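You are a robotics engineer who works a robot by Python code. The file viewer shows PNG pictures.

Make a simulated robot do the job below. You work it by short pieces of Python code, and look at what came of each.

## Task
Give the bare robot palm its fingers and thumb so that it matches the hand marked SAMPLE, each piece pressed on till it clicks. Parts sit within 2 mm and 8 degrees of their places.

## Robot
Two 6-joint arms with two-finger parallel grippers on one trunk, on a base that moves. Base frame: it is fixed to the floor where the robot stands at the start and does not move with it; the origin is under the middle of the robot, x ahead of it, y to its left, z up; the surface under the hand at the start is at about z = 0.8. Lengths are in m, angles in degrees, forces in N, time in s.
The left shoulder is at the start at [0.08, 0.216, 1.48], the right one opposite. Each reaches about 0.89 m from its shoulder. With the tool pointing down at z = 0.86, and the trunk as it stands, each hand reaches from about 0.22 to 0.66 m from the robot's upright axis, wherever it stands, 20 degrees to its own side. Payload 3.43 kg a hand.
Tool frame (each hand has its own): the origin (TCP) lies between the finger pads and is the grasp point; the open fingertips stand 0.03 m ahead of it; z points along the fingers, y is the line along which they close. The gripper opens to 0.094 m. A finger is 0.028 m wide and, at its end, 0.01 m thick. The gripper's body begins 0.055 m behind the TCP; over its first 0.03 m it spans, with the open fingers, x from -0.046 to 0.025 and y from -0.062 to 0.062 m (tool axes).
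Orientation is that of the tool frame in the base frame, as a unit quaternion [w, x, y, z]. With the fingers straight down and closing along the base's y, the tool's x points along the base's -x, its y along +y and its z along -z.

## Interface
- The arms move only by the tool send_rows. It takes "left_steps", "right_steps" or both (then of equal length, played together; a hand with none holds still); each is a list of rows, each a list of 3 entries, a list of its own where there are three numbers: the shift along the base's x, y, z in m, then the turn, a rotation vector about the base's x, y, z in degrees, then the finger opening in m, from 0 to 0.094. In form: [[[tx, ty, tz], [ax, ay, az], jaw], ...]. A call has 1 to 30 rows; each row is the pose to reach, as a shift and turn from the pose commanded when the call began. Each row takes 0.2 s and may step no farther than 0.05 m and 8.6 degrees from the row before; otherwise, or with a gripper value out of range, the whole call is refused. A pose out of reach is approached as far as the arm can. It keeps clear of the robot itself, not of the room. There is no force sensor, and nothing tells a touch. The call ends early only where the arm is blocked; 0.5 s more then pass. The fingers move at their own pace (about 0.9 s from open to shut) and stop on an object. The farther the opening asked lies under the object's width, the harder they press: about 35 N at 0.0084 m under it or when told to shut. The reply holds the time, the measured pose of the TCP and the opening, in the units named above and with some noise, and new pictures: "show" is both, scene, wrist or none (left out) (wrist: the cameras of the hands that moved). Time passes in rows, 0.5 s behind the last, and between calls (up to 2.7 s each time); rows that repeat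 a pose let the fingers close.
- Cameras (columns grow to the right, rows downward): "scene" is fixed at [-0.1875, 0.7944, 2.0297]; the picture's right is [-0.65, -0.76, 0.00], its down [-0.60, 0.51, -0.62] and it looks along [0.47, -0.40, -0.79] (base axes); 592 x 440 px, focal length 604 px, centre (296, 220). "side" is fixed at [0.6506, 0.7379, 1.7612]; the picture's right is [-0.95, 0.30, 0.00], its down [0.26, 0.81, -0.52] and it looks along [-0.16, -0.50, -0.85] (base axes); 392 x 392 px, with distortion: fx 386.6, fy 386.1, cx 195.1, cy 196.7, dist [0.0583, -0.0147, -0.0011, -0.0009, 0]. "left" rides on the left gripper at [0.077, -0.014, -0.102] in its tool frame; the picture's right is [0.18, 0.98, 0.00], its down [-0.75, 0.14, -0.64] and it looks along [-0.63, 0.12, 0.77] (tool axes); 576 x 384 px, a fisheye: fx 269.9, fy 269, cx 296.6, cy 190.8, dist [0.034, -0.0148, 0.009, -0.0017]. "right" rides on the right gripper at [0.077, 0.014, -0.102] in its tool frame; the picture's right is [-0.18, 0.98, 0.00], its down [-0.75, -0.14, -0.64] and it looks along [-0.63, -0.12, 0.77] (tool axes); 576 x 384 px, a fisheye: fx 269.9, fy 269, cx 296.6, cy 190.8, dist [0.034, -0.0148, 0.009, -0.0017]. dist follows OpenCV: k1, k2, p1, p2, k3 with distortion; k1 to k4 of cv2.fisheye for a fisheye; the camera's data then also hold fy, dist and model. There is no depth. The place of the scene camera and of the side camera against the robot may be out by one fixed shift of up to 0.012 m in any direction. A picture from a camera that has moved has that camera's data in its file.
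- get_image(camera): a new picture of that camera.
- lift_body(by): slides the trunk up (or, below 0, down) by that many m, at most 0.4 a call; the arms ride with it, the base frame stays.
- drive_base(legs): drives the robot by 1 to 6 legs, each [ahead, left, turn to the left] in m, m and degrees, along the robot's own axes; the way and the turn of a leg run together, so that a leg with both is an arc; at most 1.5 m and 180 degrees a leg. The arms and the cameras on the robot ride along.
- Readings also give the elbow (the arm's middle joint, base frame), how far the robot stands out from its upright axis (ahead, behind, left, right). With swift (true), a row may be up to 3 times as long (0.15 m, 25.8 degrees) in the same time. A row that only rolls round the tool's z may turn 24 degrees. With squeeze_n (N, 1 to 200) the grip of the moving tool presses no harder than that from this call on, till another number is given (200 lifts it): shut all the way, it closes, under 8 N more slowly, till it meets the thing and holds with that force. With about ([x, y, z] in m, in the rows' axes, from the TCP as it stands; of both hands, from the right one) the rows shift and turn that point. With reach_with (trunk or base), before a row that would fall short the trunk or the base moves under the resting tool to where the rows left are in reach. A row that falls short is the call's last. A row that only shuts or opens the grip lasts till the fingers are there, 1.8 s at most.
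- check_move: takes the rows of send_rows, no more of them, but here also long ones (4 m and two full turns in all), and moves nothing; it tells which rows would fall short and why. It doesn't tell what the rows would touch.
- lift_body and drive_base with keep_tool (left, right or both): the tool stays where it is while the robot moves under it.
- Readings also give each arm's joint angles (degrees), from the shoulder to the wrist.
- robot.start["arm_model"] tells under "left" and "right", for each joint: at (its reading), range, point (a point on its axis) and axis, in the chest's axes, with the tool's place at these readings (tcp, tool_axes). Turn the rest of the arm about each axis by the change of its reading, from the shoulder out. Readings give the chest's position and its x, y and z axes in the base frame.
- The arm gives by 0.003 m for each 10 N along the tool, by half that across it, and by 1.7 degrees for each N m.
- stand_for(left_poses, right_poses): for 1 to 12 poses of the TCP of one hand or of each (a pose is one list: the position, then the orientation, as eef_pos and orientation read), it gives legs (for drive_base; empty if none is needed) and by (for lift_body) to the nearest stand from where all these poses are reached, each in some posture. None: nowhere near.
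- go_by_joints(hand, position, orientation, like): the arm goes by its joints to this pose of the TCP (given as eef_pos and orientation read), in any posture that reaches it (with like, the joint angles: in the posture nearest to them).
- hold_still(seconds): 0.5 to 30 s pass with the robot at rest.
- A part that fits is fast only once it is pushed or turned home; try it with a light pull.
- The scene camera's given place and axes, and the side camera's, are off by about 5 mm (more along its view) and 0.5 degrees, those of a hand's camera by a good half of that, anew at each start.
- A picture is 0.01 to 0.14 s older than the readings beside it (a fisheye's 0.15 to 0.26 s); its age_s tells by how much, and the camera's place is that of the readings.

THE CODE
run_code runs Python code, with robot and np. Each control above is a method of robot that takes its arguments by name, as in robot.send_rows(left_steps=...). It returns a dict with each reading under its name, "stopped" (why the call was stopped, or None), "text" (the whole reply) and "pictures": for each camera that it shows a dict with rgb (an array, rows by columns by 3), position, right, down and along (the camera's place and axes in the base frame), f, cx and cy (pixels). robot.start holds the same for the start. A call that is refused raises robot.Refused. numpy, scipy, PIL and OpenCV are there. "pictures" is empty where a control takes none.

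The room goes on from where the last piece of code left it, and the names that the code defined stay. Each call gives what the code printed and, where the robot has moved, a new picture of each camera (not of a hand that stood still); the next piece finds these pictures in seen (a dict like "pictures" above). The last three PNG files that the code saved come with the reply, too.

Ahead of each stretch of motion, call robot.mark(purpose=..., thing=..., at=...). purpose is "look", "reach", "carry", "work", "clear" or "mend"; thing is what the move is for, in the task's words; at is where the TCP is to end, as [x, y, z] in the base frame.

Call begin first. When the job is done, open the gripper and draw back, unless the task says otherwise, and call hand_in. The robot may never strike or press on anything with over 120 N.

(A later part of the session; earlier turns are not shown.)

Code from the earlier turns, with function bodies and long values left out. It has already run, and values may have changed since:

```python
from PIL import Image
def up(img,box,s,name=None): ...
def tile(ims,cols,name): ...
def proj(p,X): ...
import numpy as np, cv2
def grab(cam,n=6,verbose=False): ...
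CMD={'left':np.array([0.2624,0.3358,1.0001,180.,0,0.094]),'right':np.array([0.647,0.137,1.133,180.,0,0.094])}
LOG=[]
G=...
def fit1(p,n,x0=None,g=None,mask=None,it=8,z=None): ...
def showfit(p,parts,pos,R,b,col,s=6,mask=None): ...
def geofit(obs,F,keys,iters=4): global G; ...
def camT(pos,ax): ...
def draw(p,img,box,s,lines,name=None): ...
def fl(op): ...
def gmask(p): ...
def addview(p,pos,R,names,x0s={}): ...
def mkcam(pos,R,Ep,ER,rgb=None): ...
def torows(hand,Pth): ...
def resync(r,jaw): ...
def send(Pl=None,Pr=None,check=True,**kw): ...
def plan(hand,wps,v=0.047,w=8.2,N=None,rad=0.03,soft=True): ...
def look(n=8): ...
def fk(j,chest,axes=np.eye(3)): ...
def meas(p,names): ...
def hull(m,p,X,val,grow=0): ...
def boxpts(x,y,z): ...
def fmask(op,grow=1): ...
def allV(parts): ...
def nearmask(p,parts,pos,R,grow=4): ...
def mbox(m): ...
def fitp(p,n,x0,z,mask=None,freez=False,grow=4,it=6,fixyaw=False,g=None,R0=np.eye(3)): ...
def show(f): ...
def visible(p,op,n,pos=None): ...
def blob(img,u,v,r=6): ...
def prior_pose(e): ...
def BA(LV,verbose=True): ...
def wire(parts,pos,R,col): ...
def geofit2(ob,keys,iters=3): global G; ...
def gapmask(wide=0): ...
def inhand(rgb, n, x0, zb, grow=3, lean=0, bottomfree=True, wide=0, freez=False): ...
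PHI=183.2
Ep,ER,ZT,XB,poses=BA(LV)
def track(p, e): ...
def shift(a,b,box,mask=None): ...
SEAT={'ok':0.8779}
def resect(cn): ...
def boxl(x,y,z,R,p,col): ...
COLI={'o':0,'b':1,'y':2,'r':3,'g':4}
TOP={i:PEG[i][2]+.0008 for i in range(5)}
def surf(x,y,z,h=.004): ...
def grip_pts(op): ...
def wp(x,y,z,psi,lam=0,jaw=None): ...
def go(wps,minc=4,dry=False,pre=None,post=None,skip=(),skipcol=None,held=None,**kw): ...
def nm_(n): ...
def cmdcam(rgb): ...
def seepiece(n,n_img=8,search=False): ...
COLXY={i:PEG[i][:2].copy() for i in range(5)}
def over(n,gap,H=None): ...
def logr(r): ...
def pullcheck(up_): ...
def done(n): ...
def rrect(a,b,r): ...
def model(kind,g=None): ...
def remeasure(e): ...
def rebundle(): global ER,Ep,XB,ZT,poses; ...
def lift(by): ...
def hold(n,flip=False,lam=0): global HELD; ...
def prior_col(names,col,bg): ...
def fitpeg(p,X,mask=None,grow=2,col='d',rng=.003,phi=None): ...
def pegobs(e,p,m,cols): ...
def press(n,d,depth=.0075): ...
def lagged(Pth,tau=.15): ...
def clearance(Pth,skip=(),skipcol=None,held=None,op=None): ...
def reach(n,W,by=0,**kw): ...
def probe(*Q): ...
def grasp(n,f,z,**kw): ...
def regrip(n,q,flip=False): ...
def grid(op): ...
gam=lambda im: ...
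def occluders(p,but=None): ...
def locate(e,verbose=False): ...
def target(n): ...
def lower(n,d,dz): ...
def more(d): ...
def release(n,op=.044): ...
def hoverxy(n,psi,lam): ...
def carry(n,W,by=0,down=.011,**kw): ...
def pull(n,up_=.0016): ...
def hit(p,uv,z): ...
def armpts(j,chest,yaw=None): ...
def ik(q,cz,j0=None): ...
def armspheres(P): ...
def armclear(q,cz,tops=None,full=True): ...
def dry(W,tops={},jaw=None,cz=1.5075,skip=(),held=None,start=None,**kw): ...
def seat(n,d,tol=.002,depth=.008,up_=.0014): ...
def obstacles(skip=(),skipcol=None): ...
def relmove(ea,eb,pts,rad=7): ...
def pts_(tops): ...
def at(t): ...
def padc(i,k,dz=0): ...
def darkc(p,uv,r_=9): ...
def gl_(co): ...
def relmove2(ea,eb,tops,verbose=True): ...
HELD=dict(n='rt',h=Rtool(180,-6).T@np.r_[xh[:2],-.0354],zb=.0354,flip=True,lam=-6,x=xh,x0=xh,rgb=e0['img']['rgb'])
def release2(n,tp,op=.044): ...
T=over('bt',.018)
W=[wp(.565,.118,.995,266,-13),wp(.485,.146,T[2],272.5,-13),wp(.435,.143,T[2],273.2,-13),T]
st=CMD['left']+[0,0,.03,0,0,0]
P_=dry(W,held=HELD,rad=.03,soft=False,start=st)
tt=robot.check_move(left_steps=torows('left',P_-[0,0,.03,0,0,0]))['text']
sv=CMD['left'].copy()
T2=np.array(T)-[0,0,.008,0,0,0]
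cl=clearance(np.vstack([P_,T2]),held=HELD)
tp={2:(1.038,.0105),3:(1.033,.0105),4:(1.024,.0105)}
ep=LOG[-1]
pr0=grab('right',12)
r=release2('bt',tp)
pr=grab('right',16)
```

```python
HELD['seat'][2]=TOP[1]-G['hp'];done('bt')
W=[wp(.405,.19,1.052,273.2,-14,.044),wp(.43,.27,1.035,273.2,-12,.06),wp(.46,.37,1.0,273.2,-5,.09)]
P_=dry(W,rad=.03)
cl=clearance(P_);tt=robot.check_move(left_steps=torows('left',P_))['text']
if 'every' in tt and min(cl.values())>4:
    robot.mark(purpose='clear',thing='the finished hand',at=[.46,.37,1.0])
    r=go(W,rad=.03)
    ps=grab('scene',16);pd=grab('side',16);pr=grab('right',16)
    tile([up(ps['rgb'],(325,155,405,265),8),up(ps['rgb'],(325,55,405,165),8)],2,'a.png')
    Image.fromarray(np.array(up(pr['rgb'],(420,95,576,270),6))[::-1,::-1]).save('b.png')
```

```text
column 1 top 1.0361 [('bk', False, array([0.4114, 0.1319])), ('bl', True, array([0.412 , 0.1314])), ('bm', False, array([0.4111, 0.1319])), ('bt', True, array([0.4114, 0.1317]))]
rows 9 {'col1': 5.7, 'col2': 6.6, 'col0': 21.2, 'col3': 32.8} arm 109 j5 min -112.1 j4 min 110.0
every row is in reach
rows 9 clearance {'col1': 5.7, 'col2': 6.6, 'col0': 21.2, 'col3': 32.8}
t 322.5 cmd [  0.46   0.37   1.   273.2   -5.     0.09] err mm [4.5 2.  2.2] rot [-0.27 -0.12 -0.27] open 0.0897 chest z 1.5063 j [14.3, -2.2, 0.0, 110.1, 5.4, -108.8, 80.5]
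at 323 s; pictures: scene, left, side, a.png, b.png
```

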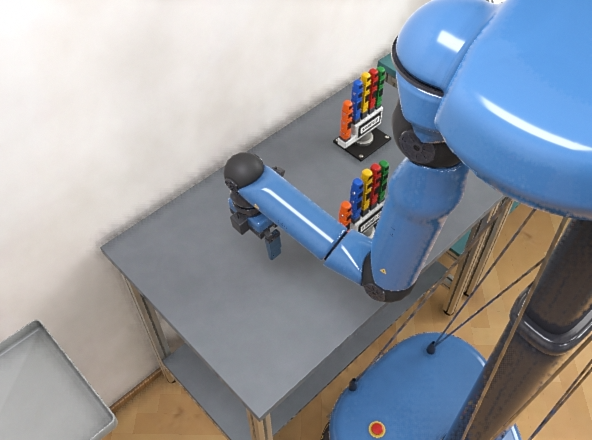

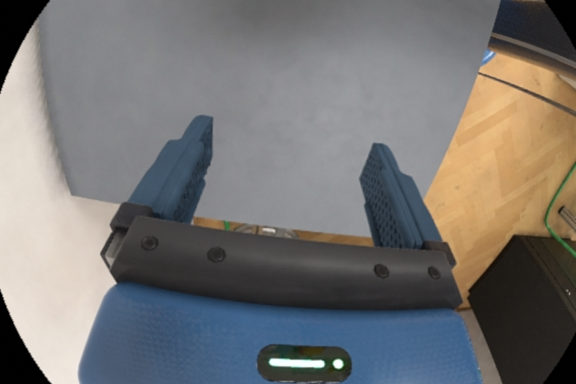

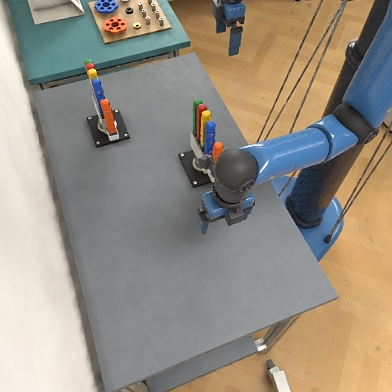

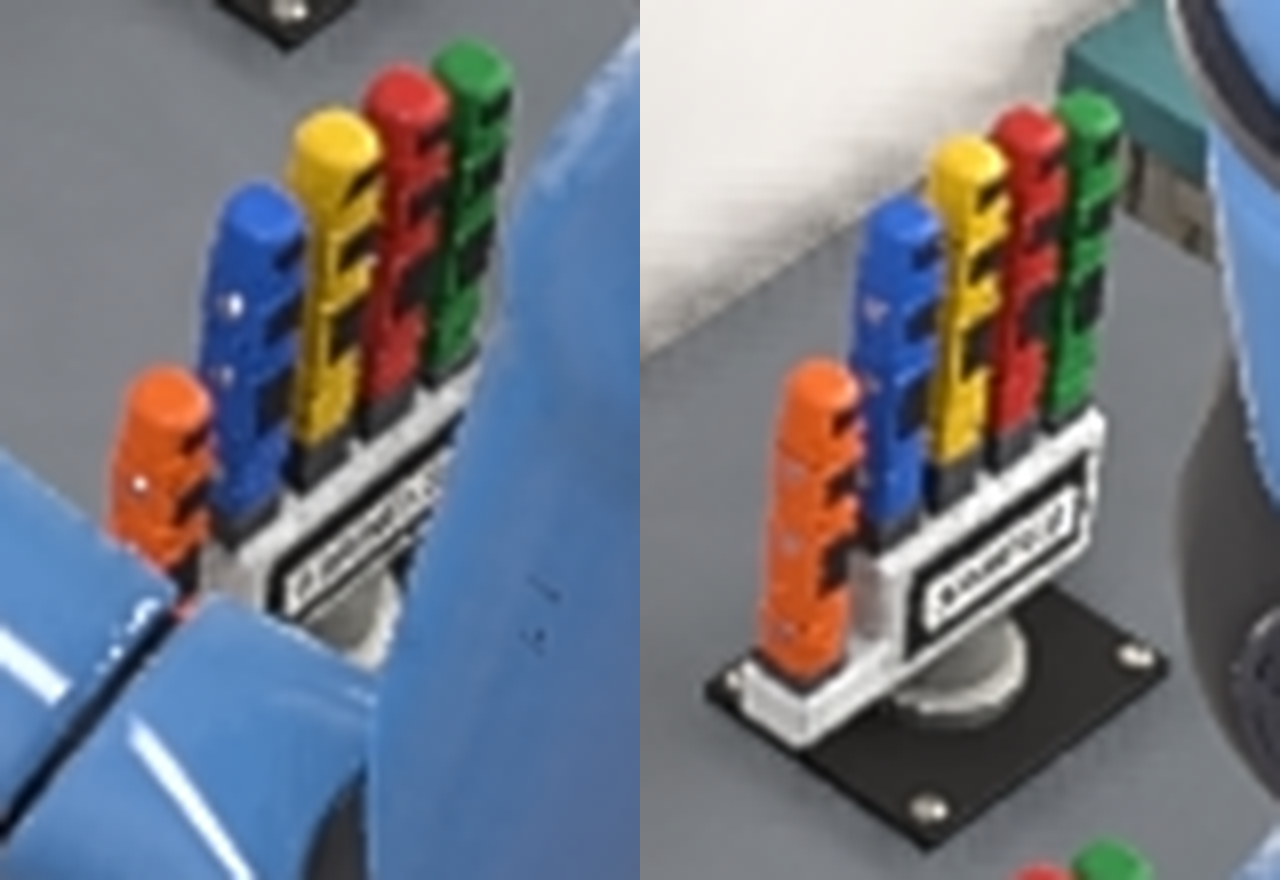

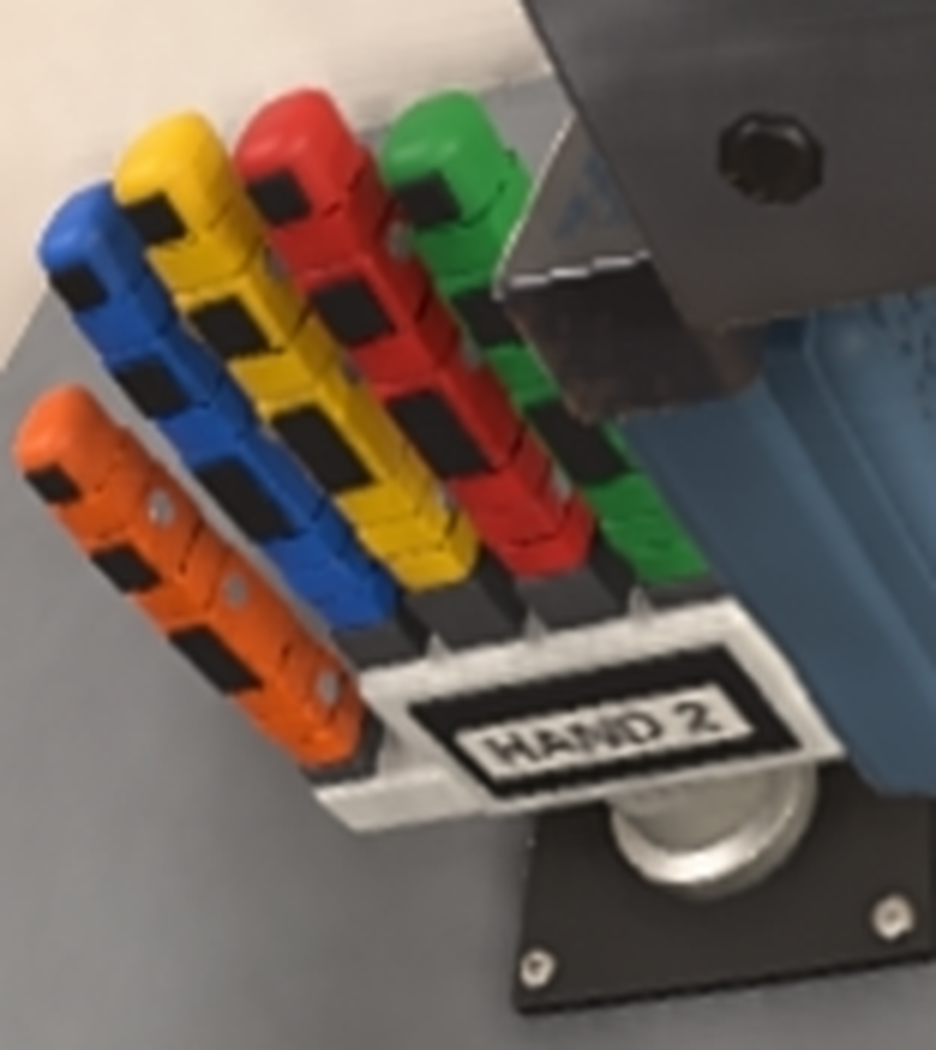

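```python
Z0={i:SEAT['obyrg'[i]+'k'] for i in range(5)}
def padn(i,k,dz=0):
    z=Z0[i]+{'l':.022,'m':.062,'t':.092}[k]+(G[k+'0']+G[k+'1'])/2+dz
    return np.r_[np.array(COLXY[i])+(G['a']+G['padt']*.7)*np.array([np.cos(np.radians(PHI)),np.sin(np.radians(PHI))]),z]
prp=dict(pr);prp['rgb']=np.pad(pr['rgb'],((0,0),(0,20),(0,0)),constant_values=200)
rows_=[]
for i in range(5):
    for k in ('lmt' if i<4 else 't'):
        uv=proj(pr,padn(i,k))[0];c_=darkc(prp,uv+[2,0],11);dz=proj(pr,padn(i,k,.001))[0]-uv;rows_.append(('obyrg'[i]+k,c_-uv,dz))
off_=np.median([r_[1] for r_ in rows_],0)
for n_,d_,dz in rows_: print(n_,'along the digit mm',round(float((d_-off_)@dz/(dz@dz)),1),end=' | ')
print();print({n_:round((SEAT[n_]-Z0[COLI[n_[0]]]-{'k':0,'l':.022,'m':.062,'t':.092}[n_[1]])*1000,1) for n_ in SEAT})
```

```text
ol along the digit mm -2.0 | om along the digit mm -0.9 | ot along the digit mm 0.0 | bl along the digit mm -2.3 | bm along the digit mm -0.9 | bt along the digit mm -0.5 | yl along the digit mm -0.9 | ym along the digit mm 0.3 | yt along the digit mm 1.3 | rl along the digit mm -0.3 | rm along the digit mm 0.8 | rt along the digit mm 1.6 | gt along the digit mm 1.5 | 
{'ok': 0.0, 'ol': np.float64(-0.3), 'gk': np.float64(0.0), 'rk': np.float64(0.0), 'yk': np.float64(0.0), 'bk': np.float64(0.0), 'gl': np.float64(1.2), 'rl': np.float64(0.6), 'yl': np.float64(1.1), 'bl': np.float64(-0.1), 'om': np.float64(-0.2), 'ot': np.float64(0.5), 'gm': np.float64(1.5), 'rm': np.float64(1.7), 'ym': np.float64(0.8), 'bm': np.float64(-0.2), 'gt': np.float64(1.4), 'rt': np.float64(0.7), 'yt': np.float64(0.9), 'bt': np.float64(-0.2)}
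at 323 s; pictures: none, as the robot has not moved
```

Request:
hand_in()

```text
Handed in.
```

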